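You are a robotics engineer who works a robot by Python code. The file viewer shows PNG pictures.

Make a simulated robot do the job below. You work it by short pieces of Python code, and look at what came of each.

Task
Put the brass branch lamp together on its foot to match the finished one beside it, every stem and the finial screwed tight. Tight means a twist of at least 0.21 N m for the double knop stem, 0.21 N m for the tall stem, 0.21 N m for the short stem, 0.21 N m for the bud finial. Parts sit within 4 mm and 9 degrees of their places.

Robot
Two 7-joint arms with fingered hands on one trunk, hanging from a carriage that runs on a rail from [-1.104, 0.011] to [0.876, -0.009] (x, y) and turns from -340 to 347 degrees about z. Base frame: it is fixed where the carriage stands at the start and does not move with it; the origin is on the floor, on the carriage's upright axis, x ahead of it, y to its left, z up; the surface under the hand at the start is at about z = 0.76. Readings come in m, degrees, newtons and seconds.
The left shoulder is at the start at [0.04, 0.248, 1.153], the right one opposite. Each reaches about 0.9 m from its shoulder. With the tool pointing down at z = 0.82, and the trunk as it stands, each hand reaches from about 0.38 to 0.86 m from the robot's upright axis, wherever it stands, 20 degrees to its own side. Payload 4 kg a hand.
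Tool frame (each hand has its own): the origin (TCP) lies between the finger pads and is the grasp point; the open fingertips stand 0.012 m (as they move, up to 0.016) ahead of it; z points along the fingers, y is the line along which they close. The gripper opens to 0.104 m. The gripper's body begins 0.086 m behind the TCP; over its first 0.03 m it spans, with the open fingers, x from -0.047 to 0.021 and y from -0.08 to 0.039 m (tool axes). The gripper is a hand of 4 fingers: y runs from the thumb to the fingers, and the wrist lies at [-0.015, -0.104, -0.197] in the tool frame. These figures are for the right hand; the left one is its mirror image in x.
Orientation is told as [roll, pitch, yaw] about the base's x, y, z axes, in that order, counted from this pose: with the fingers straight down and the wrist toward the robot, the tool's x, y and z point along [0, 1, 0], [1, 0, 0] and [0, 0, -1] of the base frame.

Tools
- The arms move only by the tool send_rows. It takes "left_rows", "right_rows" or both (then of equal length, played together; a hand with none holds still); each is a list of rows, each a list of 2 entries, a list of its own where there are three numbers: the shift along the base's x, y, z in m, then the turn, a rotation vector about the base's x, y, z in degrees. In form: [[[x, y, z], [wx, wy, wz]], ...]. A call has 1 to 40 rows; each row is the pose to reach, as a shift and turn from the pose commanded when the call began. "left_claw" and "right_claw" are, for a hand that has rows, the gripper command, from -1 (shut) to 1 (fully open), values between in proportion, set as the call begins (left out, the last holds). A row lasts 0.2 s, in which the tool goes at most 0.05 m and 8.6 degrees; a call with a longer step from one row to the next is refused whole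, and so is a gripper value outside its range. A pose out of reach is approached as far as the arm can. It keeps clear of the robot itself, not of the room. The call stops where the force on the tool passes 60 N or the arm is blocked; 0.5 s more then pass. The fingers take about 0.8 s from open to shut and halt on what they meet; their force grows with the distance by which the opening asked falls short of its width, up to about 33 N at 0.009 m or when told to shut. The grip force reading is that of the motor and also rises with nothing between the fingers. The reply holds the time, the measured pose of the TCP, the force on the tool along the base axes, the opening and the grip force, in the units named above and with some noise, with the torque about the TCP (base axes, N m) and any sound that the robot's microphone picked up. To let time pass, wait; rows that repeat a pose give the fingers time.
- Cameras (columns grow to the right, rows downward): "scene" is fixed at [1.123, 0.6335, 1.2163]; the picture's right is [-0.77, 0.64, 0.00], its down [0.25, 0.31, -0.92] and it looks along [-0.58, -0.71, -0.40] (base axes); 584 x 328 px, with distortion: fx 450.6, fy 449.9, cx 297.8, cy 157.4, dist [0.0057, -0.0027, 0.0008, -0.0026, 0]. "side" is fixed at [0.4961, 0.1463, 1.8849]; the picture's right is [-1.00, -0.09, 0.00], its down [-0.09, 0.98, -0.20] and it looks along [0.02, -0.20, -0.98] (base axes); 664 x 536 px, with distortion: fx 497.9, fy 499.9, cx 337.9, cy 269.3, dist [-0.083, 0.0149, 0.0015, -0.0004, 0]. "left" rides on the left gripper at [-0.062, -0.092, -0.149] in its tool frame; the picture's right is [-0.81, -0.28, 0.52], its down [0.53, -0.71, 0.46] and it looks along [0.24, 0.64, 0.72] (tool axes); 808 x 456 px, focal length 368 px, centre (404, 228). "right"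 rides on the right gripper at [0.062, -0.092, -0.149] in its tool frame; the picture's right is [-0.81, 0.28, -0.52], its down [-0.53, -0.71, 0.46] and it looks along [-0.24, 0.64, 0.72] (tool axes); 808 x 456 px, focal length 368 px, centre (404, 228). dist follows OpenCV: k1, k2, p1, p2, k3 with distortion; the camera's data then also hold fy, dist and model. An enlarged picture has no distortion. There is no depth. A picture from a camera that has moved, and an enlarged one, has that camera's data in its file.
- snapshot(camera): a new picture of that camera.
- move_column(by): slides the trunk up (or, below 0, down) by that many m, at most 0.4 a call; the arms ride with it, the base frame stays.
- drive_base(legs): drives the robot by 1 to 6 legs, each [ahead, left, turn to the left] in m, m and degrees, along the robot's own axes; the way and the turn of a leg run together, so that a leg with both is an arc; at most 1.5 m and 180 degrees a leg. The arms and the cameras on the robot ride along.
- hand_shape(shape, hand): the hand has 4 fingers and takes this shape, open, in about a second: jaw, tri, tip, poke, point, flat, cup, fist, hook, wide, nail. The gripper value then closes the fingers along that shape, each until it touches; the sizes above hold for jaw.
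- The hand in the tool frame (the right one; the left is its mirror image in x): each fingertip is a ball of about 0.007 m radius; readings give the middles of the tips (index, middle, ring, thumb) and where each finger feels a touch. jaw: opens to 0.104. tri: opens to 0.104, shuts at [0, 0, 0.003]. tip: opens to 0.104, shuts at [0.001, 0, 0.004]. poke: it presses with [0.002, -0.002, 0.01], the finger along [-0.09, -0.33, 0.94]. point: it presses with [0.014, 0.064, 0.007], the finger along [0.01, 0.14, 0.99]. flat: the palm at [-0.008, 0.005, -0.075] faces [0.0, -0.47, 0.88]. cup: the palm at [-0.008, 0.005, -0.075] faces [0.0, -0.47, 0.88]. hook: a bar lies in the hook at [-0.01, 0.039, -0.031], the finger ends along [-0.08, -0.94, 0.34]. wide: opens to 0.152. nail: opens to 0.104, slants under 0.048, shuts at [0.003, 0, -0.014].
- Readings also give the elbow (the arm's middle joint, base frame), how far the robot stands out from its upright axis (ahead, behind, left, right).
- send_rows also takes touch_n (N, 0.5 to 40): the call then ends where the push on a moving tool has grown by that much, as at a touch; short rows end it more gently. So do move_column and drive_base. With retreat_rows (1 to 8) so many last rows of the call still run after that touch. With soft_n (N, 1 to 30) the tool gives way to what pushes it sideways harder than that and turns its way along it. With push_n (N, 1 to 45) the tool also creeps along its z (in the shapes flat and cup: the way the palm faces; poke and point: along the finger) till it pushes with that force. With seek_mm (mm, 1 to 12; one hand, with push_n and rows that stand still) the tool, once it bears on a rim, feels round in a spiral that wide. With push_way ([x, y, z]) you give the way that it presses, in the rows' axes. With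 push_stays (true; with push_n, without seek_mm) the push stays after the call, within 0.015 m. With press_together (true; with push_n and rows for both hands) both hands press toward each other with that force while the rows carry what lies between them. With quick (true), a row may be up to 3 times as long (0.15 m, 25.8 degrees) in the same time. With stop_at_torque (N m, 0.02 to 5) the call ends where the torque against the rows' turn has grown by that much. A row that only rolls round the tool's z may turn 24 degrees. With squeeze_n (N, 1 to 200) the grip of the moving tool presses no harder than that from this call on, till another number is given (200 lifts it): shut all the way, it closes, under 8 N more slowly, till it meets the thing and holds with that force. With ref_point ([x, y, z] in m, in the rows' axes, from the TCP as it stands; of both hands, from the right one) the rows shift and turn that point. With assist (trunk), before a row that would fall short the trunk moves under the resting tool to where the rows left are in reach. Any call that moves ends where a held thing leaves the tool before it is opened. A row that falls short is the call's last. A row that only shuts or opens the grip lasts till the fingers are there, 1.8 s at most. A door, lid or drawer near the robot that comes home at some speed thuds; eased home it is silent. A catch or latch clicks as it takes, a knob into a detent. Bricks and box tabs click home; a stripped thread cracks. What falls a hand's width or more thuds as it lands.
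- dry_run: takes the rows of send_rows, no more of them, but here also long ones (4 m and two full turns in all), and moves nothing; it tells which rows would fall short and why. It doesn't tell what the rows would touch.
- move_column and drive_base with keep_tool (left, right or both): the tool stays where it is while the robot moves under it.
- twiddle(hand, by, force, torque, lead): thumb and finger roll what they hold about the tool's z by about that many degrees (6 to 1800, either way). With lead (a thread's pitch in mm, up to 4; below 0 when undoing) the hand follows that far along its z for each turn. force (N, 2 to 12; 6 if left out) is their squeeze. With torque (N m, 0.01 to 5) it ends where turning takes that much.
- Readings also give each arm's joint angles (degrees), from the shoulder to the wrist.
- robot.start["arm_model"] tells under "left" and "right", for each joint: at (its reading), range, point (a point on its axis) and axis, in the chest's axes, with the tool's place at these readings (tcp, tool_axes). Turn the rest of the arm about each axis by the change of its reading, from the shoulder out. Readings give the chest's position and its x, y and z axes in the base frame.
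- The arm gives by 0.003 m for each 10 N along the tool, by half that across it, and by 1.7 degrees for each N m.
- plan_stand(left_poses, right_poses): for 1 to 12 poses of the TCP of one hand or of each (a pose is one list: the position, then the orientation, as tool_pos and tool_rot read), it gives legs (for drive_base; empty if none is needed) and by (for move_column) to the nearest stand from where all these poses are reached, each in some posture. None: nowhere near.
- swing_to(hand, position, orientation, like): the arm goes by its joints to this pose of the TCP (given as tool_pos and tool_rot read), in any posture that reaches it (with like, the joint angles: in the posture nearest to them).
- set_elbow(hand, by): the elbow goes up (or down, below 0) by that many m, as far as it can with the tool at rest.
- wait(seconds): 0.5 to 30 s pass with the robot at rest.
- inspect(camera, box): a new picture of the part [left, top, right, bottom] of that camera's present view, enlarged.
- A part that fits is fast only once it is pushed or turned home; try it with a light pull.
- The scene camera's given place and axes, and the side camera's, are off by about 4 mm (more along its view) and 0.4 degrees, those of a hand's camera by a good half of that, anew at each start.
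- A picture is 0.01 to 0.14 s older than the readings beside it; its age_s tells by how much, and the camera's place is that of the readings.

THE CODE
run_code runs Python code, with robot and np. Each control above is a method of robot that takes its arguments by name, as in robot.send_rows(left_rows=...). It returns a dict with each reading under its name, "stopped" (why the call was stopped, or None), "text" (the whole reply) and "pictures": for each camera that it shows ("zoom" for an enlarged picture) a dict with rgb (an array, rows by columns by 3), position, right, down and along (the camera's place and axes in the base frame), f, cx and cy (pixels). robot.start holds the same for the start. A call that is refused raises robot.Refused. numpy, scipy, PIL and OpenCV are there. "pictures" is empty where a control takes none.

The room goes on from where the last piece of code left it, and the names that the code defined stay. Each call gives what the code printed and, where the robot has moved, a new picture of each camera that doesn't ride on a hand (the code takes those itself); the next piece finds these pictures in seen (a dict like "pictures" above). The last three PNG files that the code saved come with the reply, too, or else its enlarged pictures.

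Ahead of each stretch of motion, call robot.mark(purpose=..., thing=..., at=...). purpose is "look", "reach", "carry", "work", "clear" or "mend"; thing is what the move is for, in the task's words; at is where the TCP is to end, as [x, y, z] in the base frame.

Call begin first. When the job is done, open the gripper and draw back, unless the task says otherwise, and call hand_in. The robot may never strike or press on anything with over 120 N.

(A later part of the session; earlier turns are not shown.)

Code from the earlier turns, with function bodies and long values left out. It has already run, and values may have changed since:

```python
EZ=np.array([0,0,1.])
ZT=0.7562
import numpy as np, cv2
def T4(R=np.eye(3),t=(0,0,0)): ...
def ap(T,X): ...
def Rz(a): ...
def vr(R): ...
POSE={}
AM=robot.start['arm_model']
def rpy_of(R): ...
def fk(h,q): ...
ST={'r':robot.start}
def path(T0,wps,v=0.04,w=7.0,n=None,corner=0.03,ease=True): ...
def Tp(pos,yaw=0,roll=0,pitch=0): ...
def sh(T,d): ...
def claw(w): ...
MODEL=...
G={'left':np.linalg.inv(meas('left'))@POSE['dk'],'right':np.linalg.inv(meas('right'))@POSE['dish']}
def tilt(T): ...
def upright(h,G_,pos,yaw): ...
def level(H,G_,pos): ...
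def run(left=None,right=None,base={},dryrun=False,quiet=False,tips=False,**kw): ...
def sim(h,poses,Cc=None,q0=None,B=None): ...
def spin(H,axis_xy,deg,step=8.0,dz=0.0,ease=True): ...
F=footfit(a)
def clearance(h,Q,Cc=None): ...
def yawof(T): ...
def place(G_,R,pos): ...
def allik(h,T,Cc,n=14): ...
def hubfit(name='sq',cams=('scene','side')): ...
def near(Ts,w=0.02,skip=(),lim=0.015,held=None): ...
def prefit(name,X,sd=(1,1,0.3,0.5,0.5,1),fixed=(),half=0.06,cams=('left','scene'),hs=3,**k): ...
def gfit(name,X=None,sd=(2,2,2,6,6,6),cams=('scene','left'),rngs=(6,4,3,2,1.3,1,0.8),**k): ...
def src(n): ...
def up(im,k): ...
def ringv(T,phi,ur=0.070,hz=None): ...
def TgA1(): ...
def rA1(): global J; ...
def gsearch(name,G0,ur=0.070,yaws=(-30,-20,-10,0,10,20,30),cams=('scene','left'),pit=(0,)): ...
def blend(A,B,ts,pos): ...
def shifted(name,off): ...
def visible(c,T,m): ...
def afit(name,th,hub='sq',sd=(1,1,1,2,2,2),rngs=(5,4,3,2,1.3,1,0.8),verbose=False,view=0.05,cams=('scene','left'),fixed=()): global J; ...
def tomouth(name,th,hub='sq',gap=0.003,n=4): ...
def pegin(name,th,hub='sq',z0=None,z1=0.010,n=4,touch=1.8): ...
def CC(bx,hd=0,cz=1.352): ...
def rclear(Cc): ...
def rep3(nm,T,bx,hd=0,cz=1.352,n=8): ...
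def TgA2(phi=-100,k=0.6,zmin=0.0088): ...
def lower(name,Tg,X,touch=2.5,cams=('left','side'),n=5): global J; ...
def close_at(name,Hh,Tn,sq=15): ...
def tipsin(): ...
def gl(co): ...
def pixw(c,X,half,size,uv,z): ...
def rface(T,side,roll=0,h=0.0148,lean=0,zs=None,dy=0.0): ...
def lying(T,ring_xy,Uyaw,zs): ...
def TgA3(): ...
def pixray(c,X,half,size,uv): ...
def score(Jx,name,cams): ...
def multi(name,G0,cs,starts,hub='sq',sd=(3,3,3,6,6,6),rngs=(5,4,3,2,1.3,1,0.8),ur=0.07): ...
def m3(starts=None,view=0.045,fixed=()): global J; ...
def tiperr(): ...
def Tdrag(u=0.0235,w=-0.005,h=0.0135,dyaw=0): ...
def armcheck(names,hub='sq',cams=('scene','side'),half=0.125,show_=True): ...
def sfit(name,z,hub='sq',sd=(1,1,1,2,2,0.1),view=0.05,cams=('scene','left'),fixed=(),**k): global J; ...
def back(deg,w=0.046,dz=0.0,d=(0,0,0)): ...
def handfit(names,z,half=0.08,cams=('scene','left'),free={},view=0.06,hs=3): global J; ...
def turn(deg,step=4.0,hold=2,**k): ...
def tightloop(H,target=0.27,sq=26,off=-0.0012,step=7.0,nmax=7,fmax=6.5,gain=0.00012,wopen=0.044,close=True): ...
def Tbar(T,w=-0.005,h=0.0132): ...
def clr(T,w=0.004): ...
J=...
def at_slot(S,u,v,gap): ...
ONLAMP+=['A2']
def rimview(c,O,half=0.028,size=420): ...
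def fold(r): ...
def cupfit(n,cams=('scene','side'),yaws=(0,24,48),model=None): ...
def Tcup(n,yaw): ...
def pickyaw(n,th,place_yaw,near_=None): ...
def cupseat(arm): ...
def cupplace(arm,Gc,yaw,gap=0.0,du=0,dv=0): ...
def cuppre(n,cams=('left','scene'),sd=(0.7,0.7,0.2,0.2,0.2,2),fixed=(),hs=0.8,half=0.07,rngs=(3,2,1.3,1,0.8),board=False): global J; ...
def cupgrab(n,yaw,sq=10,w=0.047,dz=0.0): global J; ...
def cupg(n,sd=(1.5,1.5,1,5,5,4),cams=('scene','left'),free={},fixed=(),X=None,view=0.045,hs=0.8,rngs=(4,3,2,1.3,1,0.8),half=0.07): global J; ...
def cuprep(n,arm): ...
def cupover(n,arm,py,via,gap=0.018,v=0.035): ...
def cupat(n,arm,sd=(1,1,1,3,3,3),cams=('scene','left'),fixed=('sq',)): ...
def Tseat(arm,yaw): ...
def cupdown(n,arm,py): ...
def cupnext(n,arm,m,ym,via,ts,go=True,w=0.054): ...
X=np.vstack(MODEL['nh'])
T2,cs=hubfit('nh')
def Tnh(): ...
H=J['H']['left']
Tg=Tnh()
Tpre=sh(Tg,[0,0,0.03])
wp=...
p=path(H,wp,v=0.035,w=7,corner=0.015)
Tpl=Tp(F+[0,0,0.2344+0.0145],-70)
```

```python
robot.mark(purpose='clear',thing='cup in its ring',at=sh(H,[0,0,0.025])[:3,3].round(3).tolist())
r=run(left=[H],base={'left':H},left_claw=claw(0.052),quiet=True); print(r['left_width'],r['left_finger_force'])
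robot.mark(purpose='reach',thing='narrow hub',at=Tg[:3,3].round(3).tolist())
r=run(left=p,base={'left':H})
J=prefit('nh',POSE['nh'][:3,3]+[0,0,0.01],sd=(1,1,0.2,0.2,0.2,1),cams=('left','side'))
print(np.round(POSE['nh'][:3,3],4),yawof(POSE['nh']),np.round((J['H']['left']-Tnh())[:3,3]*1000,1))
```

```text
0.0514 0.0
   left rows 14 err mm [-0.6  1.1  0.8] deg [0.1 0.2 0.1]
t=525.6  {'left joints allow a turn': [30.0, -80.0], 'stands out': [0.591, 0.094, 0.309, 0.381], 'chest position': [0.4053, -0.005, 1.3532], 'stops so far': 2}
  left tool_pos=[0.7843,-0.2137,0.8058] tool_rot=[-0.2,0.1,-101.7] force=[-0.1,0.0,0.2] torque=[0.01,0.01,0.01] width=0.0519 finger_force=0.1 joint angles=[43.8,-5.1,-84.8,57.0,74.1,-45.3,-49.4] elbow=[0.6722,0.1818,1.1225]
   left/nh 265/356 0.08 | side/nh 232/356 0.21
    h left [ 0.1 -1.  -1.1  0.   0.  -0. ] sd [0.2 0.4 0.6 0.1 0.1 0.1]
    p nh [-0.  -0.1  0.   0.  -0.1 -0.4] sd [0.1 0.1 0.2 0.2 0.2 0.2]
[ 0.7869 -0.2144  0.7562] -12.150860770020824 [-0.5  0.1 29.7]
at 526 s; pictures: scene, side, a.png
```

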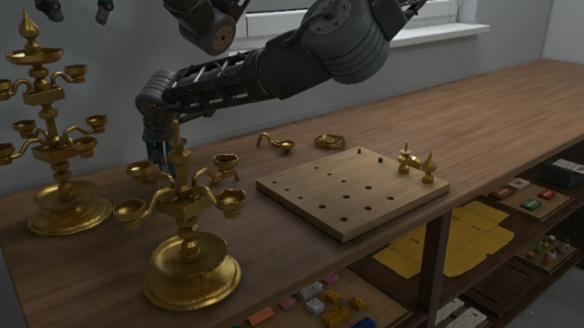

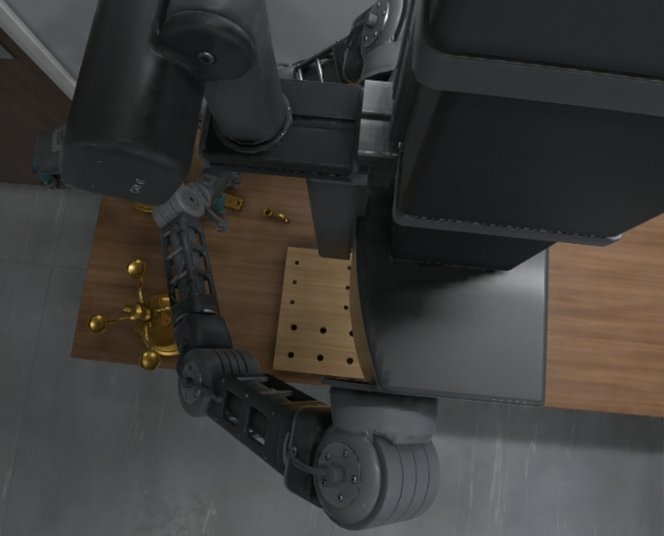

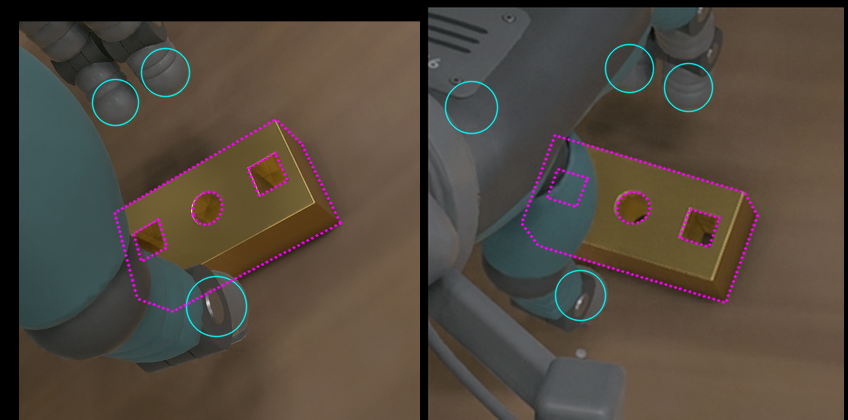

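```python
Tg=sh(Tnh(),[0,0,0.0005]); Hh=lower('nh',Tg,POSE['nh'][:3,3]+[0,0,0.01])
Tn=sh(Tnh(),[0,0,0.0005]); r=close_at('nh',Hh,Tn,sq=14)
J=gfit('nh',sd=(1.5,1.5,1,3,3,3),cams=('left','side'),hs=1); tipsin()
```

```text
lower: False [0.8, -0.3, 1.1] None err [0.4 0.2 0.4] tips in part [[-9.2, -32.8, 11.8], [8.6, -33.5, 11.7], [-0.5, 33.6, 11.7]]
  close 13.6 0.0214 [-0.12, -0.48, 0.19] [-0.02, 0.01, 0.02]
   left/left 174/353 0.08 | side/left 159/356 0.13
    h left [ 1.7 -0.5  0.6  0.  -0.  -0. ] sd [0.3 0.4 0.9 0.1 0.1 0.1]
    g left [ 0.2  1.4 -0.3 -0.2 -0.4  0.7] sd [0.2 0.4 0.6 0.6 0.5 0.4]
   nh rel F [ -99.8 -292.1    0.9] tilt [-1.3  0.6]
   in-hand change: deg [-0.2  0.4 -0.7] tips [[-9.2, 17.4, 3.8], [9.7, 16.9, 4.1], [0.1, -20.4, 3.7]] touch [[-8.5, 13.0, 4.3], [9.7, 12.2, 4.3], None, [0.2, -15.3, 2.4]] 13.6
   tips in part [[-9.5, -18.6, 11.6], [9.4, -18.4, 10.9], [0.3, 19.0, 11.6]] part yaw -11.5
at 529 s; pictures: scene, side, a.png
```

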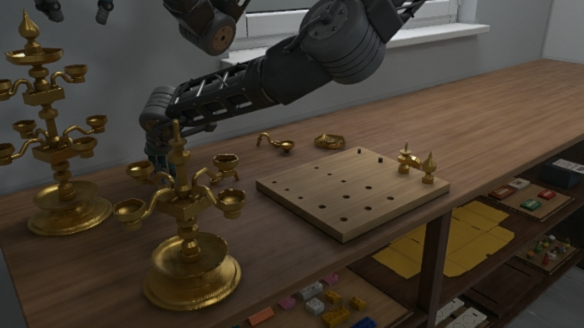

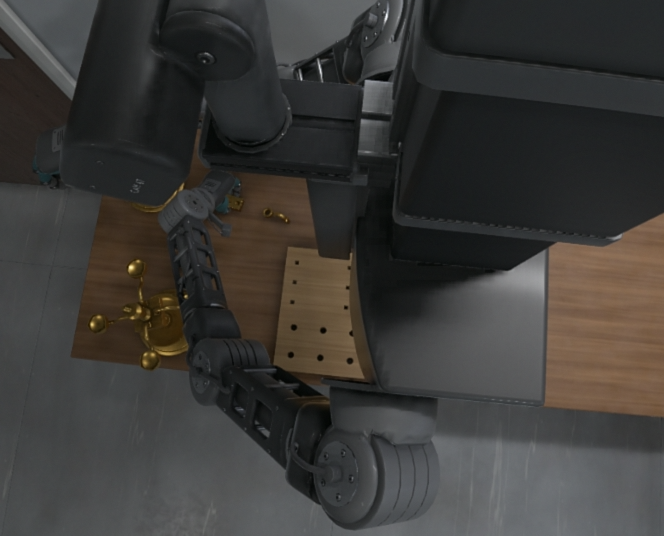

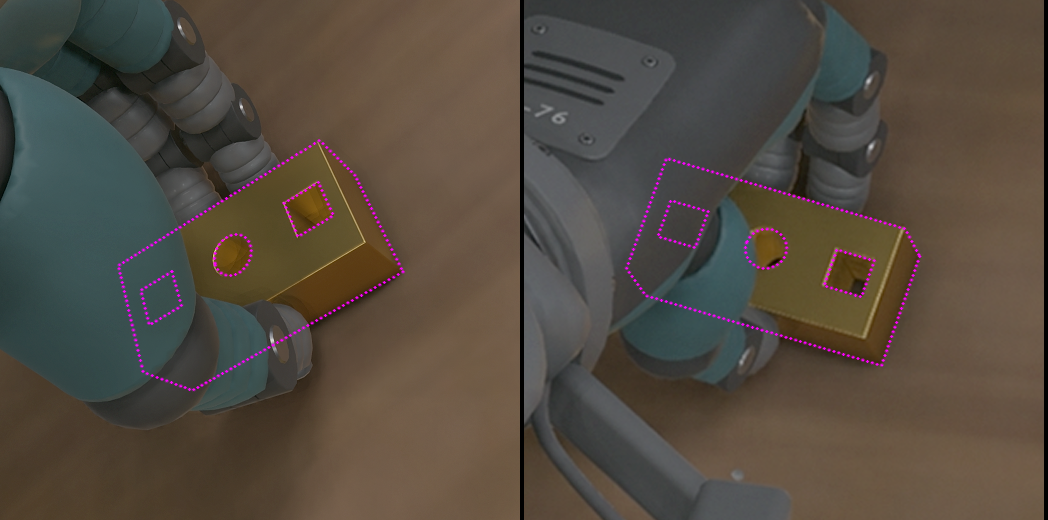

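```python
H=J['H']['left']; Gh=G['left']; YH=20.0
def nhplace(z,d=(0,0)): return place(G['left'],Rz(YH),F+[d[0],d[1],z])
Tpre=nhplace(0.265+0.010)
wp=[sh(H,[0,0,0.03])]+blend(H,Tpre,[0.2,0.5,0.8],[[0.775,-0.15,0.87],[0.775,-0.04,0.99],[0.83,0.05,1.06]])+[sh(Tpre,0.014*EZ),Tpre]
p=path(H,wp,v=0.035,w=7,corner=0.02); print(len(p)); nr=near(p[2:],w=0.022,skip=('nh',),held=('nh',Gh),lim=0.035); Q=sim('left',p)
ok=run(left=p+[nhplace(0.2344)],base={'left':H},dryrun=True); cl=clearance('left',Q)
if ok and min([v_[0] for k,v_ in nr.items()]+[99])>6 and min([v[0] for k,v in cl.items() if k!='table']+[1])>0.02:
    robot.mark(purpose='carry',thing='narrow hub onto the tall stem',at=nhplace(0.2344)[:3,3].round(3).tolist())
    r=run(left=p,base={'left':H})
    sfit('nh',0.265,hub=None,sd=(1,1,1,2,2,2),fixed=('tall','sq'))
```

```text
18
  near {'tall': (np.float64(10.2), 'held', 15)}
  sim left [ 56.  48. -67. 110.  79. -59. -16.] e 0.000 sw 73 min j2 -7 elb [0.66 0.46 1.23] {'table': (0.043, 'knuckle', 0), 'ref': (0.035, 'cuff', 0)}
19 rows: every row is in reach
   left rows 18 err mm [-1.4 -1.7 -1.6] deg [ 0.1  0.  -0.1]
t=532.9  {'left joints allow a turn': [170.0, -160.0], 'stands out': [0.591, 0.094, 0.547, 0.381], 'chest position': [0.4064, -0.0053, 1.3551], 'stops so far': 2}
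  left tool_pos=[0.8841,0.0747,1.0492] tool_rot=[-1.0,0.3,-70.8] force=[0.2,-0.5,-2.3] torque=[-0.01,0.01,0.01] width=0.0205 finger_force=14.0 joint angles=[57.1,48.0,-68.2,110.3,78.2,-58.4,-14.6] elbow=[0.6601,0.4623,1.2304]
   nh rel F [  0.3   0.9 269.8] tilt [ 1.  -0.7]
   in-hand change: deg [ 0.8 -0.8 -0.8] tips [[-9.2, 17.4, 3.8], [9.7, 16.9, 4.1], [0.3, -19.9, 3.0]] touch [[-9.3, 12.9, 4.1], [7.4, 11.7, 4.0], None, [0.2, -15.1, 3.8]] 14.0
at 533 s; pictures: scene, side, a.png
```

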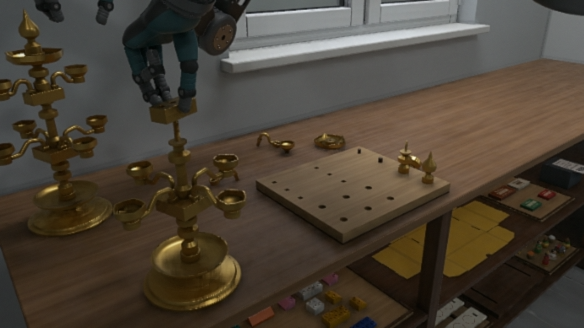

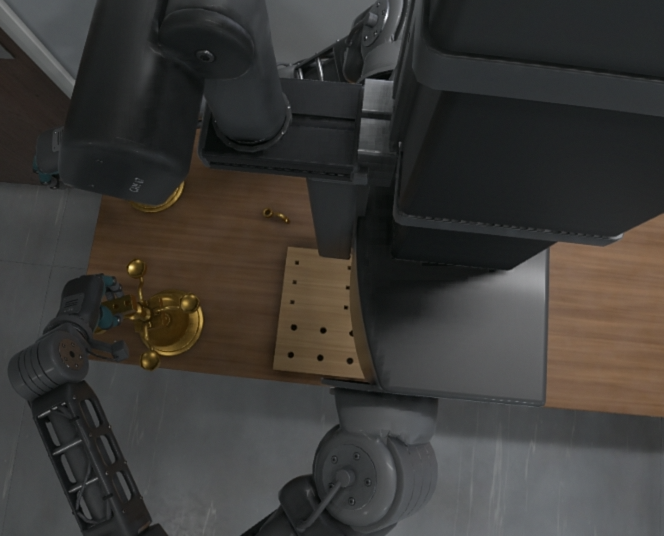

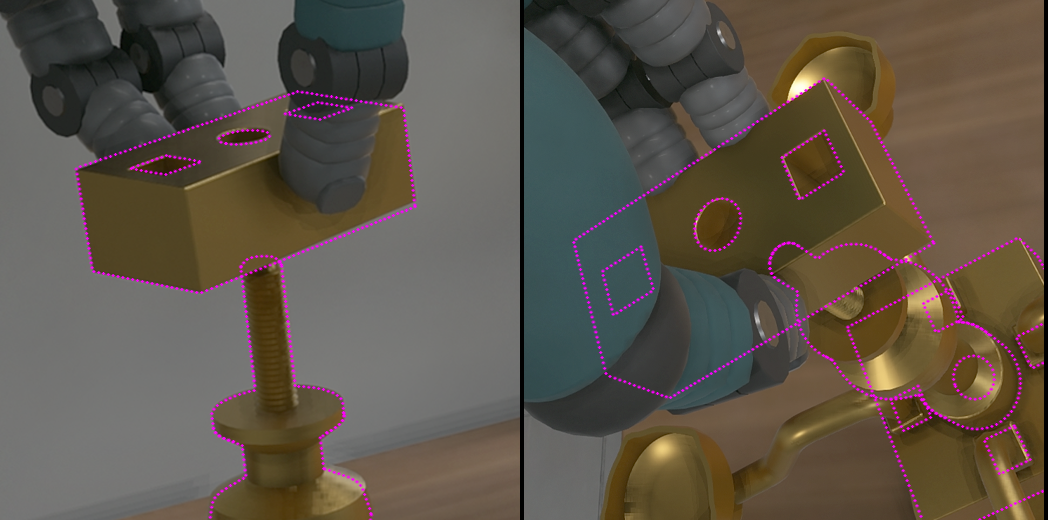

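```python
H=J['H']['left']; print('yaw',yawof(J['W']['left']))
T1=nhplace(0.2675); T2=nhplace(0.2335); print(np.round((T1-H)[:3,3]*1000,1),np.round(vr(T1[:3,:3]@H[:3,:3].T),1))
p=[T1]+path(T1,[T2],n=9)
r=run(left=p,base={'left':H},touch_n=3)
sfit('nh',0.25,hub=None,sd=(1,1,1,2,2,2),fixed=('tall','sq')); print('yaw',yawof(J['W']['left']))
```

```text
yaw 20.807598193849717
[-0.6 -0.7 -2.2] [-0.8 -1.  -0.8]
   left rows 10 err mm [-2.5  0.5  2.8] deg [0.1 0.2 0.2]
t=535.2  {'left joints allow a turn': [170.0, -110.0], 'stands out': [0.591, 0.094, 0.546, 0.381], 'chest position': [0.4065, -0.0053, 1.3551], 'stops so far': 2}
  left tool_pos=[0.8838,0.0759,1.014] tool_rot=[-0.3,-0.5,-71.3] force=[-1.6,-0.4,-0.9] torque=[-0.04,0.0,0.0] width=0.0205 finger_force=14.0 joint angles=[53.6,47.8,-69.4,108.7,76.1,-54.3,-17.4] elbow=[0.6508,0.4638,1.2216]
   nh rel F [  0.1   0.4 234.6] tilt [-0.5  0. ]
   in-hand change: deg [-0.4  0.4  0.3] tips [[-8.9, 17.3, 4.0], [9.7, 16.9, 4.1], [0.3, -19.9, 3.0]] touch [[-8.9, 13.2, 4.0], [8.8, 11.6, 3.6], None, [0.2, -14.9, 2.7]] 14.0
yaw 20.001549210727237
at 537 s; pictures: scene, side, a.png
```

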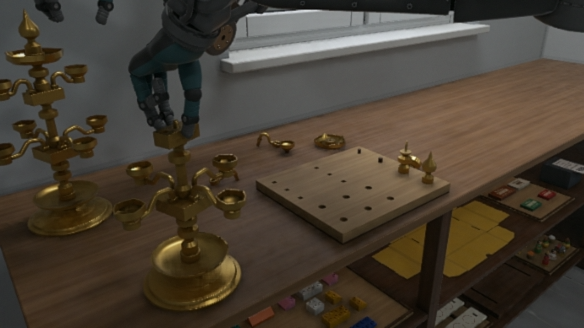

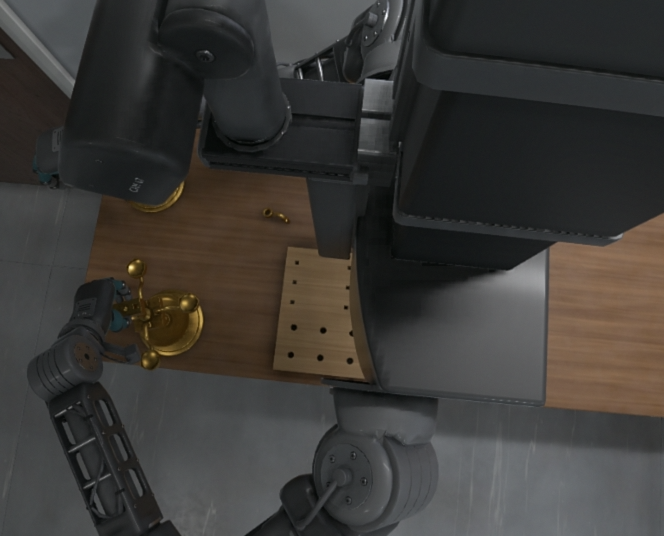

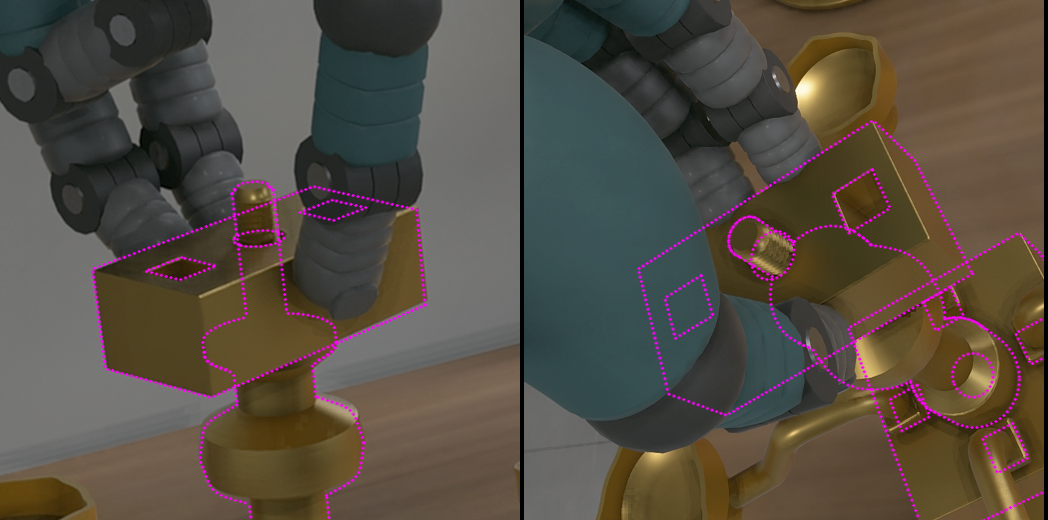

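```python
POSE['nh']=T4(Rz(20.0),F+[0,0,0.2344]); ONLAMP.append('nh')
for nm in ('short','fin','tdish'):
    X=np.vstack(MODEL[nm]); print(nm,np.round(X.min(0),4),np.round(X.max(0),4))
def Tshort(yaw): return Tp(POSE['short'][:3,3]+[0,0,0.030+0.0035],yaw)
for yaw in (0,-20,-40,-60,-120,-140):
    print('yaw',yaw); near([Tshort(yaw)],w=0.046,lim=0.02,skip=('short',))
    for bx in (0.25,0.36):
        Cc=CC(bx,0,1.353); qs=allik('left',Tshort(yaw),Cc,6)
        print('   ',bx,[ (np.round(q).astype(int).tolist(),np.round(ap(Cc,fk('left',q)[1])[3],2).tolist(),{k:v for k,v in clearance('left',q,Cc).items() if k!='table'}) for q in qs[:2]])
print(AM['left']['range'])
```

```text
short [-0.0157 -0.0157  0.    ] [0.0157 0.0157 0.0745]
fin [-0.0153 -0.0153  0.    ] [0.0153 0.0153 0.073 ]
tdish [-0.0425 -0.0425  0.    ] [0.0425 0.0425 0.017 ]
yaw 0
  near {}
    0.25 [([-22, 36, -76, 122, -50, -77, 87], [0.19, 0.42, 1.09], {'short': (-0.001, 'knuckle', 0), 'fin': (0.018, 'knuckle', 0)}), ([12, 35, -109, 122, -35, -95, 105], [0.34, 0.41, 1.08], {'short': (-0.001, 'knuckle', 0), 'fin': (0.018, 'knuckle', 0)})]
    0.36 [([-21, 37, -93, 116, -60, -87, 100], [0.3, 0.42, 1.09], {'short': (-0.001, 'knuckle', 0), 'fin': (0.018, 'knuckle', 0)}), ([12, 26, -127, 116, -38, -108, 119], [0.44, 0.37, 1.05], {'short': (-0.001, 'knuckle', 0), 'fin': (0.018, 'knuckle', 0)})]
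yaw -20
  near {}
    0.25 [([34, 33, -130, 125, -28, -88, 106], [0.43, 0.4, 1.11], {'short': (-0.001, 'knuckle', 0), 'fin': (0.023, 'knuckle', 0)}), ([17, 41, -112, 125, -36, -80, 93], [0.35, 0.44, 1.1], {'short': (-0.001, 'knuckle', 0), 'fin': (0.023, 'knuckle', 0)})]
    0.36 [([6, 37, -120, 120, -49, -89, 98], [0.42, 0.42, 1.08], {'short': (-0.001, 'knuckle', 0), 'fin': (0.023, 'knuckle', 0)}), ([25, 23, -141, 120, -34, -102, 113], [0.51, 0.36, 1.07], {'short': (-0.001, 'knuckle', 0), 'fin': (0.023, 'knuckle', 0)})]
yaw -40
  near {}
    0.25 [([27, 45, -120, 127, -33, -67, 82], [0.39, 0.46, 1.12], {'short': (-0.001, 'knuckle', 0), 'fin': (0.028, 'knuckle', 0)}), ([40, 38, -133, 127, -30, -73, 92], [0.45, 0.43, 1.13], {'short': (-0.001, 'knuckle', 0), 'fin': (0.028, 'knuckle', 0)})]
    0.36 [([9, 43, -120, 123, -49, -73, 83], [0.43, 0.45, 1.1], {'short': (-0.001, 'knuckle', 0), 'fin': (0.028, 'knuckle', 0)}), ([31, 27, -144, 123, -38, -88, 99], [0.53, 0.38, 1.09], {'short': (-0.001, 'knuckle', 0), 'fin': (0.029, 'knuckle', 0)})]
yaw -60
  near {'fin': (np.float64(15.0), 'thumb', 0)}
    0.25 [([17, 53, -104, 128, -23, -46, 52], [0.35, 0.49, 1.14], {'short': (-0.001, 'knuckle', 0), 'fin': (0.029, 'palm', 0)}), ([-60, 10, -20, 128, -161, 42, 125], [0.03, 0.3, 1.17], {'short': (-0.001, 'knuckle', 0), 'fin': (0.029, 'palm', 0)})]
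    0.36 [([36, 33, -144, 126, -38, -71, 83], [0.55, 0.41, 1.11], {'short': (-0.001, 'knuckle', 0), 'fin': (0.029, 'palm', 0)}), ([24, 43, -131, 126, -42, -63, 72], [0.48, 0.45, 1.11], {'short': (-0.001, 'knuckle', 0), 'fin': (0.029, 'palm', 0)})]
yaw -120
  near {'fin': (np.float64(14.2), 'thumb', 0)}
    0.25 [([2, 47, -70, 123, -131, 56, 119], [0.31, 0.47, 1.11], {'short': (-0.001, 'knuckle', 0), 'fin': (0.036, 'palm', 0)}), ([2, 47, -70, 123, 49, -56, -61], [0.31, 0.47, 1.11], {'short': (-0.001, 'knuckle', 0), 'fin': (0.036, 'palm', 0)})]
    0.36 [([35, 44, -123, 127, -161, 38, 165], [0.53, 0.46, 1.14], {'short': (-0.001, 'knuckle', 0), 'fin': (0.036, 'palm', 0)}), ([34, 44, -123, 127, 19, -38, -15], [0.53, 0.46, 1.14], {'short': (-0.001, 'knuckle', 0), 'fin': (0.036, 'palm', 0)})]
yaw -140
  near {}
    0.25 [([8, 42, -73, 119, -124, 69, 103], [0.33, 0.44, 1.1], {'short': (-0.001, 'knuckle', 0), 'fin': (0.042, 'palm', 0)}), ([8, 42, -73, 119, 56, -69, -77], [0.33, 0.44, 1.1], {'short': (-0.001, 'knuckle', 0), 'fin': (0.042, 'palm', 0)})]
    0.36 [([32, 41, -116, 125, -139, 47, 133], [0.53, 0.44, 1.12], {'short': (-0.001, 'knuckle', 0), 'fin': (0.042, 'palm', 0)}), ([32, 41, -116, 125, 41, -47, -47], [0.53, 0.44, 1.12], {'short': (-0.001, 'knuckle', 0), 'fin': (0.042, 'palm', 0)})]
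[[-66.0, 170.0], [-23.0, 147.0], [-147.0, 147.0], [2.0, 144.0], [-164.0, 164.0], [-115.0, 115.0], [-172.0, 172.0]]
at 537 s; pictures: none, as the robot has not moved
```

```python
H=J['H']['left']; ys=-42; Tg=Tshort(ys); Tpre=sh(Tg,[0,0,0.058])
wp=[sh(H,[0,0,0.03])]+blend(H,Tpre,[0.15,0.45,0.8],[[0.82,0.085,1.06],[0.64,0.085,0.99],[0.45,0.07,0.925]])+[sh(Tpre,[0,0,0.02]),Tpre]
p=path(H,wp,v=0.045,w=7,corner=0.025); print(len(p)); nr=near([H]+p+[Tg],w=0.046,lim=0.025); Q=sim('left',p+[Tg])
ok=run(left=p+[sh(Tg,[0,0,0.03]),Tg],base={'left':H},dryrun=True)
for bx in (0.405,0.36):
  for z in (0.2544+0.0335,0.3184+0.0405):
    Cc=CC(bx,-0.8,1.353); q0=ST['r']['left_joint angles']; zz=ZT+z
    A=[Tp([F[0],F[1],zz],y) for y in np.r_[np.arange(-70,6,5.0)]]; B=[Tp([F[0],F[1],zz],y) for y in np.arange(5,-176,-5.0)]
    print(bx,z); Qa=sim('left',A,Cc=Cc,q0=q0); Qb=sim('left',B,Cc=Cc,q0=Qa[-1]); Qc=sim('left',B[::-1],Cc=Cc,q0=Qb[-1])
```

```text
18
  near {'tall': (np.float64(13.7), 'thumb', 0), 'short': (np.float64(6.6), 'thumb', 19), 'nh': (np.float64(6.7), 'thumb', 0), 'board': (np.float64(21.9), 'middle', 19)}
  sim left [ -14.   48. -102.  120.  -61.  -63.   77.] e 0.000 sw -53 min j2 48 elb [0.39 0.46 1.12] {'short': (-0.001, 'knuckle', 18), 'fin': (0.029, 'knuckle', 18)}
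20 rows: left hand would fall short: row 7, 8, 9, 10, 11, 12, 13, 14, 15, 16, 17, 18, 19, 20 (row 7: joint 4 at its end (1 is at the shoulder); short by 0.025 m and 1.0 degrees; another posture of the arm reaches the last pose; with assist the robot looks for a place from which the rows are in reach)
0.405 0.28790000000000004
  sim left [ 50.  36. -68. 121.  24. -94.  75.] e 0.000 sw 63 min j2 36 elb [0.67 0.41 1.18] {}
  sim left [  70.   20.  -77.   72.  103. -109. -119.] e 0.000 sw 74 min j2 20 elb [0.75 0.33 1.25] {}
  sim left [ 52.  37. -70. 121.  25. -93.  77.] e 0.000 sw 65 min j2 20 elb [0.68 0.42 1.19] {}
0.405 0.3589
  sim left [ 62.  37. -69. 124.  35. -99.  78.] e 0.000 sw 68 min j2 37 elb [0.7  0.42 1.23] {'other': (0.031, 'cam/cam', 15)}
  sim left [  74.   21.  -72.   75.  107. -115. -113.] e 0.001 sw 72 min j2 21 elb [0.75 0.33 1.28] {'other': (0.031, 'cam/cam', 0)}
  sim left [ 65.  38. -72. 124.  37. -98.  80.] e 0.000 sw 71 min j2 21 elb [0.7  0.42 1.24] {'other': (0.031, 'cam/cam', 36)}
0.36 0.28790000000000004
  sim left [ 54.  34. -68. 113.  27. -90.  73.] e 0.000 sw 65 min j2 34 elb [0.64 0.4  1.19] {}
  sim left [  73.   13.  -78.   57.  100. -112. -127.] e 0.000 sw 75 min j2 13 elb [0.71 0.29 1.27] {}
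  sim left [ 56.  35. -71. 113.  28. -89.  74.] e 0.000 sw 67 min j2 13 elb [0.65 0.41 1.2 ] {}
0.36 0.3589
  sim left [ 64.  35. -69. 115.  37. -95.  74.] e 0.000 sw 69 min j2 35 elb [0.66 0.41 1.24] {'other': (0.04, 'cam/cam', 15)}
  sim left [  78.   15.  -75.   60.  105. -115. -122.] e 0.007 sw 74 min j2 15 elb [0.72 0.3  1.29] {'other': (0.04, 'cam/cam', 0)}
  sim left [ 72.  37. -77. 115.  41. -91.  79.] e 0.000 sw 77 min j2 15 elb [0.67 0.42 1.27] {'other': (0.04, 'cam/cam', 36)}
at 539 s; pictures: scene, side
```

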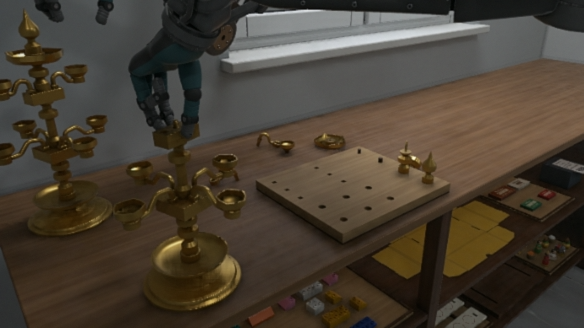

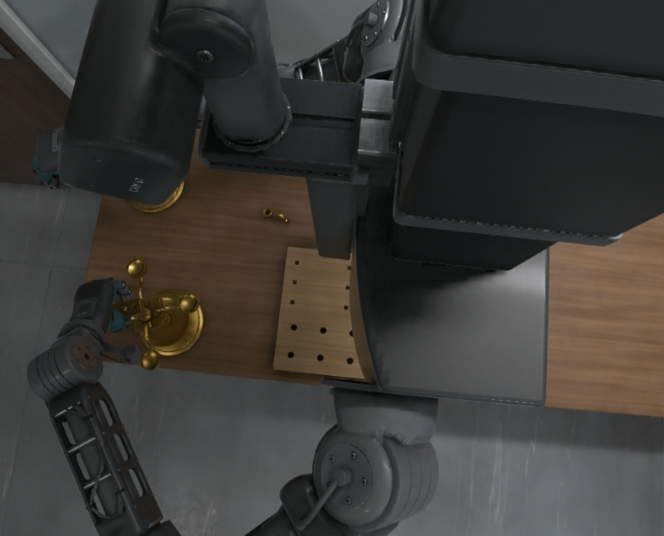

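```python
H=J['H']['left']; ys=-42; Tg=Tshort(ys); Tpre=sh(Tg,[0,0,0.058])
wp=[sh(H,[0,0,0.03])]+blend(H,Tpre,[0.12,0.35,0.6,0.85],[[0.82,0.075,1.052],[0.73,0.05,0.975],[0.62,0.03,0.90],[0.45,0.045,0.885]])+[sh(Tpre,[0.02,0,0.008]),Tpre]
p=path(H,wp,v=0.045,w=7,corner=0.025); print(len(p)); nr=near([H]+p+[Tg],w=0.046,lim=0.025); Q=sim('left',p+[Tg]); print(Q[:,3].max())
ok=run(left=p+[sh(Tg,[0,0,0.03]),Tg],base={'left':H},dryrun=True)
if ok and min([v[0] for k,v in nr.items() if k not in('nh','short')]+[99])>6:
    robot.mark(purpose='clear',thing='narrow hub',at=sh(H,[0,0,0.03])[:3,3].round(3).tolist())
    r=run(left=[H],base={'left':H},left_claw=claw(0.046),quiet=True); print(r['left_width'],r['left_finger_force'])
    robot.mark(purpose='reach',thing='short stem',at=Tg[:3,3].round(3).tolist())
    r=run(left=p,base={'left':H})
    J=prefit('short',POSE['short'][:3,3]+[0,0,0.04],sd=(1,1,0.3,0.5,0.5,0.1),cams=('left','scene'),half=0.07)
    print(np.round(POSE['short'][:3,3],4),tilt(POSE['short']),np.round((J['H']['left']-Tshort(ys))[:3,3]*1000,1))
```

```text
18
  near {'tall': (np.float64(13.7), 'thumb', 0), 'short': (np.float64(6.6), 'thumb', 19), 'nh': (np.float64(6.7), 'thumb', 0), 'board': (np.float64(21.9), 'middle', 19)}
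  sim left [ -16.   48. -100.  120.  -61.  -62.   76.] e 0.000 sw -54 min j2 48 elb [0.38 0.46 1.13] {'short': (-0.001, 'knuckle', 18), 'fin': (0.029, 'knuckle', 18)}
139.81398642490524
20 rows: every row is in reach
0.0462 0.0
   left rows 18 err mm [-2.  -0.4  1.6] deg [-0.5 -0.2 -0.2]
t=546.6  {'left joints allow a turn': [210.0, -170.0], 'stands out': [0.591, 0.199, 0.553, 0.381], 'chest position': [0.4066, -0.0046, 1.3534], 'stops so far': 2}
  left tool_pos=[0.3487,0.0616,0.8778] tool_rot=[-0.2,-0.5,-42.2] force=[-0.5,-1.0,0.9] torque=[0.0,-0.01,0.04] width=0.0462 finger_force=0.0 joint angles=[-17.4,50.9,-103.8,130.2,-63.2,-68.0,70.7] elbow=[0.3767,0.4779,1.141]
   left/short 179/191 0.08 | scene/short 303/308 0.22
    h left [-0.7  0.8  0.3  0.   0.   0. ] sd [0.7 0.4 0.9 0.1 0.1 0.1]
    p short [-0.1  0.1 -0.   0.1  0.2 -0. ] sd [0.5 0.4 0.2 0.2 0.2 0.1]
[0.3526 0.0626 0.7804] [ 0.2 -0.1] [-2.7  0.4 59.9]
at 547 s; pictures: scene, side, a.png
```

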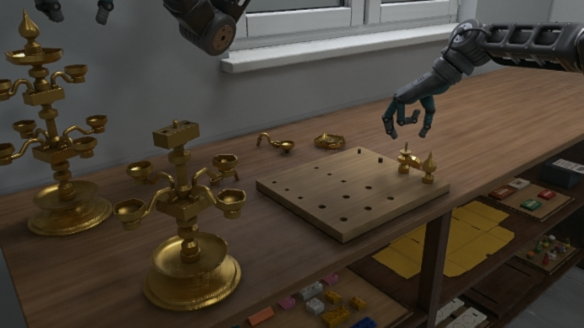

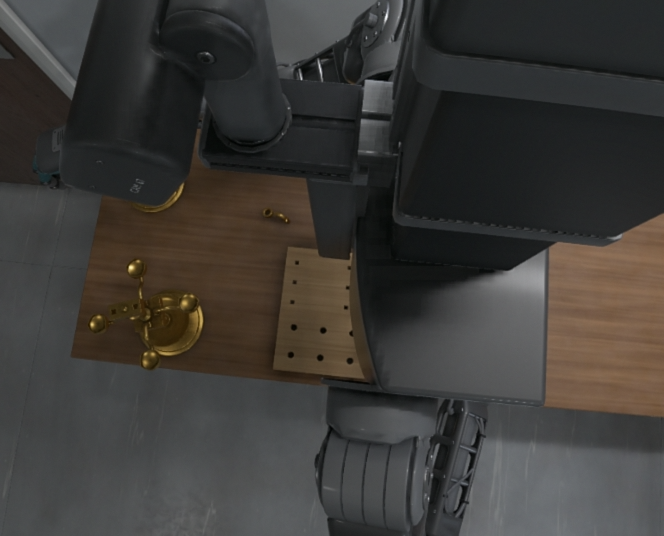

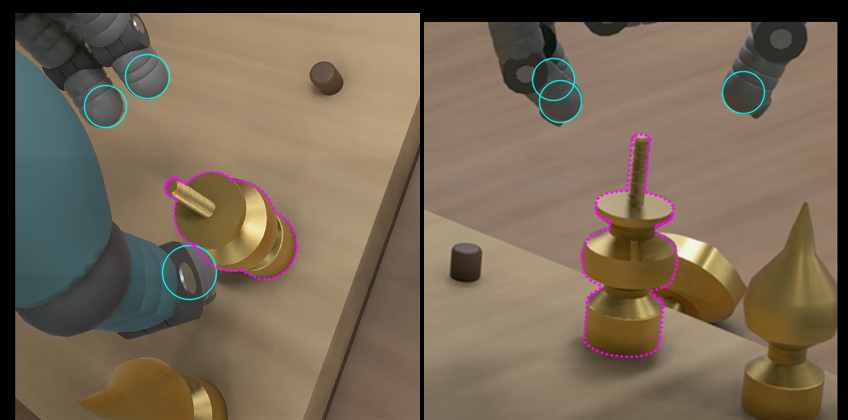

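```python
Tg=Tshort(ys); Tg=sh(Tg,0.0005*Tg[:3,1]); X=POSE['short'][:3,3]+[0,0,0.04]
H=J['H']['left']
r=run(left=path(H,[sh(Tg,[0,0,0.04]),Tg],n=7,corner=0.004),base={'left':H},touch_n=3,quiet=True)
J=prefit('short',X,sd=(0.5,0.5,0.2,0.3,0.3,0.1),hs=1.5,cams=('left','scene'),half=0.07,verbose=False); Hh=J['H']['left']
Tn=Tshort(ys); Tn=sh(Tn,0.0005*Tn[:3,1]); print(r['stopped'],np.round((Hh-Tn)[:3,3]*1000,1))
r=close_at('short',Hh,Tn,sq=18)
J=gfit('short',sd=(1,1,1,2,2,0.1),hs=1); tipsin()
```

```text
None [-1.5  0.2 -1. ]
  close 17.7 0.0234 [0.57, -0.48, 0.36] [-0.01, -0.01, -0.01]
   scene/left 224/309 0.22 | left/left 74/205 0.06
    h left [-0.8  1.3 -0.5  0.   0.  -0. ] sd [0.8 0.6 0.7 0.1 0.1 0.1]
    g left [-0.3 -0.1 -0.2  0.1  0.1 -0. ] sd [0.4 0.2 0.6 0.3 0.4 0.1]
   short rel F [-535.   -15.7   24. ] tilt [ 0.3 -0.3]
   in-hand change: deg [ 0.2 -0.   0. ] tips [[-9.2, 17.0, 4.0], [8.9, 17.9, 2.9], [-0.7, -21.2, 2.6]] touch [[-5.4, 12.7, 3.0], [6.3, 12.2, 2.8], None, [-1.0, -16.3, 3.3]] 17.7
   tips in part [[7.1, -18.4, 29.8], [19.8, -5.6, 31.0], [-15.7, 13.4, 31.0]] part yaw -0.1
at 551 s; pictures: scene, side, a.png
```

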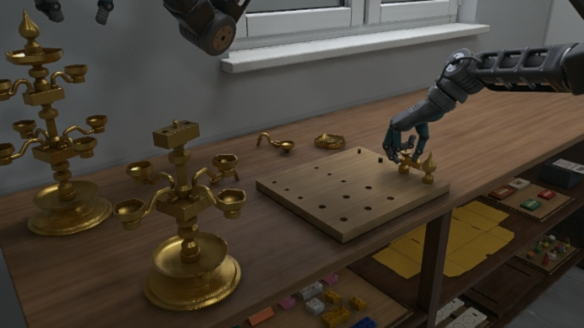

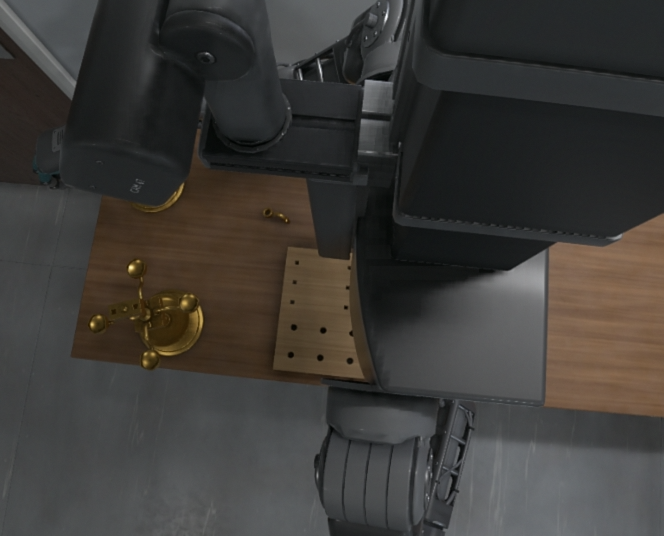

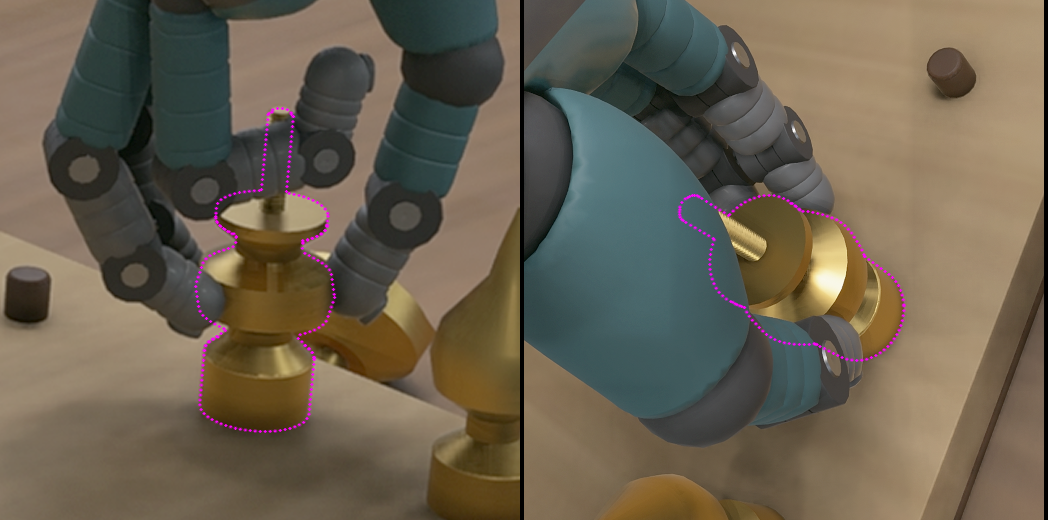

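```python
H=J['H']['left']; Gs=G['left']; Tpre=upright('left',Gs,F+[0,0,0.265+0.010],5)
wp=[sh(H,[0,0,0.04])]+blend(H,Tpre,[0.1,0.35,0.6,0.85],[[0.45,0.04,0.875],[0.62,0.02,0.90],[0.73,0.03,0.99],[0.82,0.06,1.078]])+[sh(Tpre,0.014*EZ),Tpre]
p=path(H,wp,v=0.042,w=7,corner=0.018); print(len(p),np.round([(T[:3,3]-H[:3,3])*1000 for T in p[:3]],1)); nr=near(p[2:],w=0.024,skip=('short',),held=('short',Gs),lim=0.03); Q=sim('left',p); print(Q[:,3].max())
ok=run(left=p,base={'left':H},dryrun=True); cl=clearance('left',Q[3:])
if ok and min([v_[0] for k,v_ in nr.items()]+[99])>6 and min([v[0] for k,v in cl.items() if k not in('table','short','fin')]+[1])>0.02:
    robot.mark(purpose='carry',thing='short stem onto the stud',at=upright('left',Gs,F+[0,0,0.261],5)[:3,3].round(3).tolist())
    r=run(left=p,base={'left':H})
    sfit('short',0.275,hub='nh',fixed=('tall',))
```

```text
21 [[ 0.   0.  14.5]
 [ 6.1 -1.4 38.4]
 [36.4 -8.2 47.9]]
  near {'tall': (np.float64(10.2), 'held', 18), 'nh': (np.float64(20.6), 'held', 18)}
  sim left [  29.   23.  -44.  123.    8. -103.   53.] e 0.000 sw 37 min j2 23 elb [0.62 0.35 1.1 ] {'short': (0.013, 'knuckle', 0), 'fin': (0.039, 'knuckle', 0)}
138.2729320315844
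21 rows: every row is in reach
   left rows 21 err mm [ 3.9 -2.2  2.9] deg [-0.2 -0.1 -0.1]
t=555.9  {'left joints allow a turn': [240.0, -20.0], 'stands out': [0.591, 0.094, 0.429, 0.381], 'chest position': [0.4065, -0.0046, 1.3531], 'stops so far': 2}
  left tool_pos=[0.8895,0.0757,1.0721] tool_rot=[0.0,-0.4,4.9] force=[0.3,0.8,-1.7] torque=[0.02,0.01,0.03] width=0.0158 finger_force=18.9 joint angles=[29.5,22.5,-43.4,122.5,8.5,-103.4,53.0] elbow=[0.6185,0.3465,1.0962]
   short rel F [  2.5  -4.9 278.7] tilt [0.4 2.5]
   in-hand change: deg [ 0.6 -2.2 -0. ] tips [[-8.9, 12.6, 4.2], [7.4, 13.0, 2.3], [-0.2, -15.9, 1.8]] touch [[-7.7, 10.3, 2.1], [5.8, 10.2, 4.8], None, [0.0, -11.7, 0.4]] 18.9
at 557 s; pictures: scene, side, a.png
```

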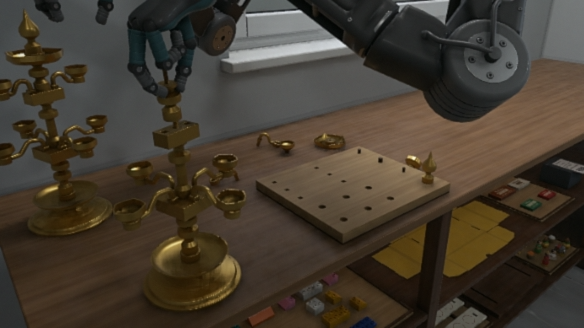

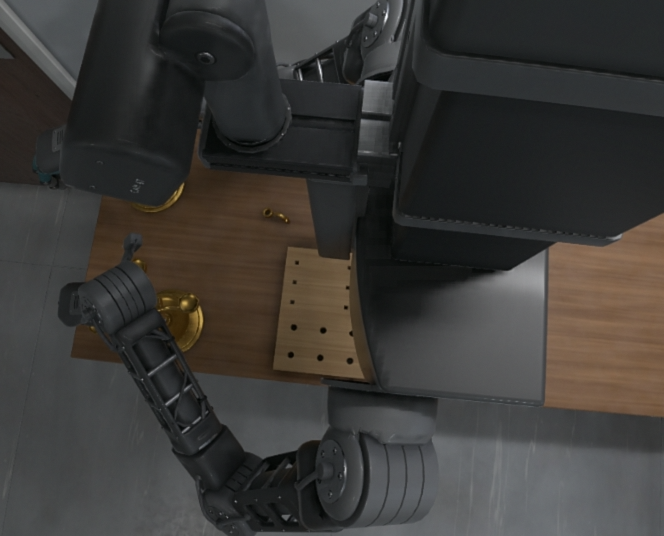

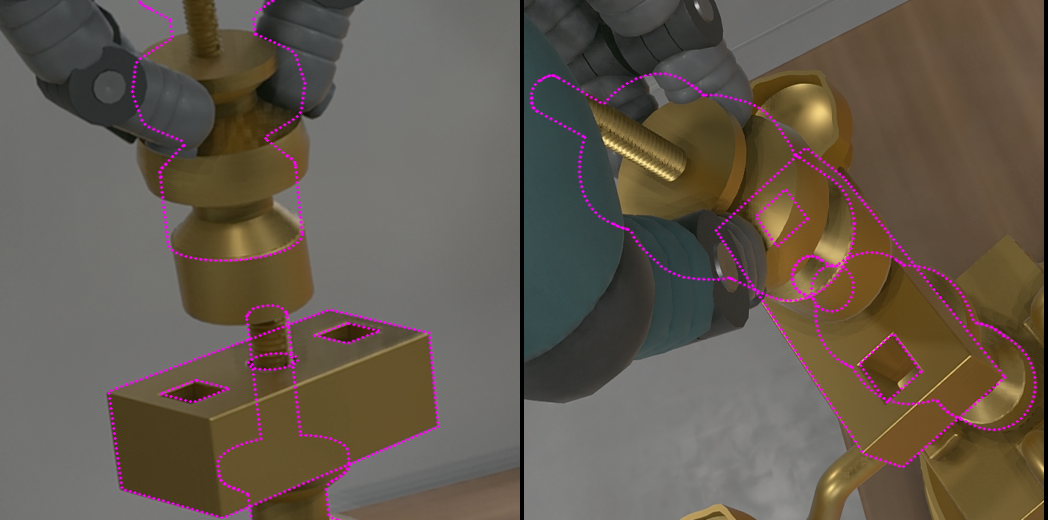

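```python
G['left']=T4(t=[0,0,0.0118])@Gs
sfit('short',0.275,hub='nh',fixed=('tall',),sd=(2,2,2,4,4,0.1)); tipsin()
sfit('short',0.275,hub='nh',fixed=('tall',),sd=(1,1,1,2,2,0.1),hs=1.5); tipsin(); print('nh yaw',yawof(J['P']['nh']),np.round((J['P']['nh'][:3,3]-F)*1000,1))
X=np.vstack(MODEL['short']); 
prof=sorted({(round(z*1000,1),round(np.hypot(x,y)*1000,1)) for x,y,z in X}); print(prof)
```

```text
short rel F [  0.5  -7.5 265.9] tilt [4.2 5.2]
   in-hand change: deg [ 4.6 -4.6 -0. ] tips [[-8.9, 12.6, 4.2], [7.4, 13.0, 2.3], [-0.2, -15.9, 1.8]] touch [[-7.7, 10.3, 2.1], [5.8, 10.2, 4.8], None, [0.0, -11.7, 0.4]] 18.9
   tips in part [[5.6, -13.6, 41.2], [16.5, -1.8, 44.5], [-10.0, 11.9, 41.8]] part yaw 46.9
   short rel F [ -0.1  -6.9 266. ] tilt [4.6 5.8]
   in-hand change: deg [ 0.4 -0.6 -0. ] tips [[-8.9, 12.6, 4.2], [7.4, 13.0, 2.3], [-0.2, -15.9, 1.8]] touch [[-7.7, 10.3, 2.1], [5.8, 10.2, 4.8], None, [0.0, -11.7, 0.4]] 18.9
   tips in part [[4.9, -14.8, 41.2], [15.8, -3.0, 44.6], [-10.6, 10.8, 41.7]] part yaw 46.9
nh yaw 18.927428388361815 [ -0.3  -0.5 234.2]
[(np.float64(0.0), np.float64(12.5)), (np.float64(14.0), np.float64(12.5)), (np.float64(19.0), np.float64(7.5)), (np.float64(20.5), np.float64(7.5)), (np.float64(25.0), np.float64(14.6)), (np.float64(30.0), np.float64(15.7)), (np.float64(35.0), np.float64(14.6)), (np.float64(39.5), np.float64(7.5)), (np.float64(44.0), np.float64(7.5)), (np.float64(47.5), np.float64(12.5)), (np.float64(50.0), np.float64(2.8)), (np.float64(50.0), np.float64(12.5)), (np.float64(73.5), np.float64(2.8)), (np.float64(74.5), np.float64(2.0))]
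at 564 s; pictures: a.png
```

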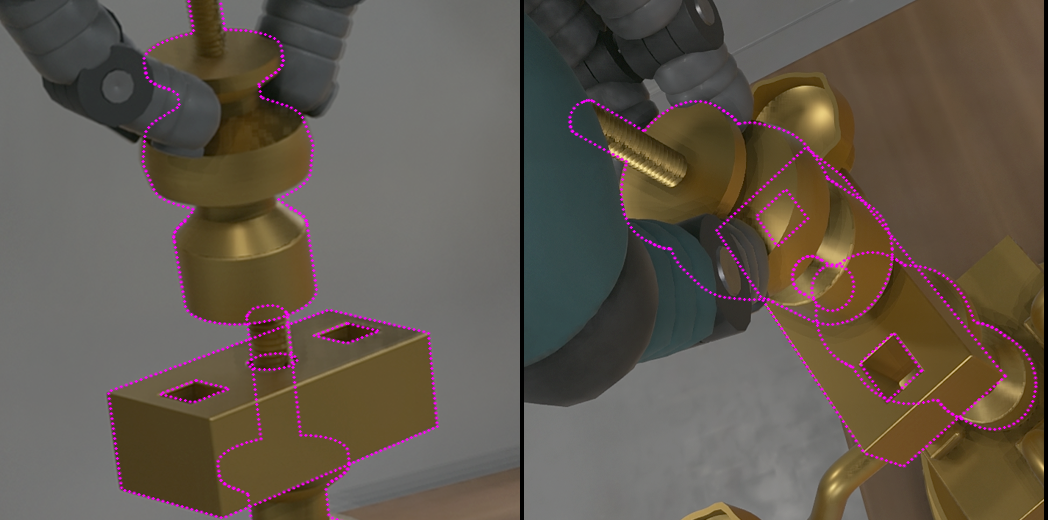

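```python
POSE['nh']=J['P']['nh']; H=J['H']['left']; T1=level(H,G['left'],F+[0,0,0.268]); print(np.round((T1-H)[:3,3]*1000,1),np.round(vr(T1[:3,:3]@H[:3,:3].T),1),np.round(rpy_of(T1[:3,:3]),1))
p=path(H,[T1],n=3); p=[sh(p[0],[0,0,0.0015]),sh(p[1],[0,0,0.001]),p[2]]
Qs=sim('left',p+spin(T1,F[:2],-177))
if run(left=p+spin(T1,F[:2],-177),base={'left':H},dryrun=True):
    r=run(left=p,base={'left':H})
    sfit('short',0.275,hub='nh',fixed=('tall',),sd=(1,1,1,2,2,0.1),hs=1.5); tipsin()
```

```text
[-3.4  2.4  2.5] [ 5.8 -4.6  0. ] [ 5.4 -5.4  4.6]
  sim left [  63.   20.  -62.   71.  101. -115. -117.] e 0.007 sw 61 min j2 20 elb [0.74 0.32 1.22] {}
28 rows: every row is in reach
   left rows 3 err mm [-1.   1.3 -1.1] deg [-0.1 -0.   0.5]
t=566.8  {'left joints allow a turn': [250.0, -40.0], 'stands out': [0.591, 0.094, 0.432, 0.381], 'chest position': [0.4064, -0.0046, 1.353], 'stops so far': 2}
  left tool_pos=[0.8845,0.0798,1.0724] tool_rot=[5.3,-5.4,5.1] force=[-0.6,0.5,-1.7] torque=[0.03,0.0,0.01] width=0.0159 finger_force=17.9 joint angles=[30.5,23.4,-48.6,124.2,1.4,-105.3,53.5] elbow=[0.6243,0.3504,1.0993]
   short rel F [ -0.8   1.6 267.3] tilt [-0.2 -0.3]
   in-hand change: deg [-0.2  0.4  0. ] tips [[-7.1, 12.2, 3.7], [9.4, 11.7, 2.7], [-0.2, -15.9, 1.8]] touch [[-6.2, 9.9, 4.9], [7.1, 8.7, 2.6], None, [-0.4, -12.6, 1.1]] 17.9
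   tips in part [[5.9, -13.2, 41.7], [16.3, -0.6, 44.0], [-10.5, 10.7, 41.6]] part yaw 47.4
at 567 s; pictures: scene, side, a.png
```

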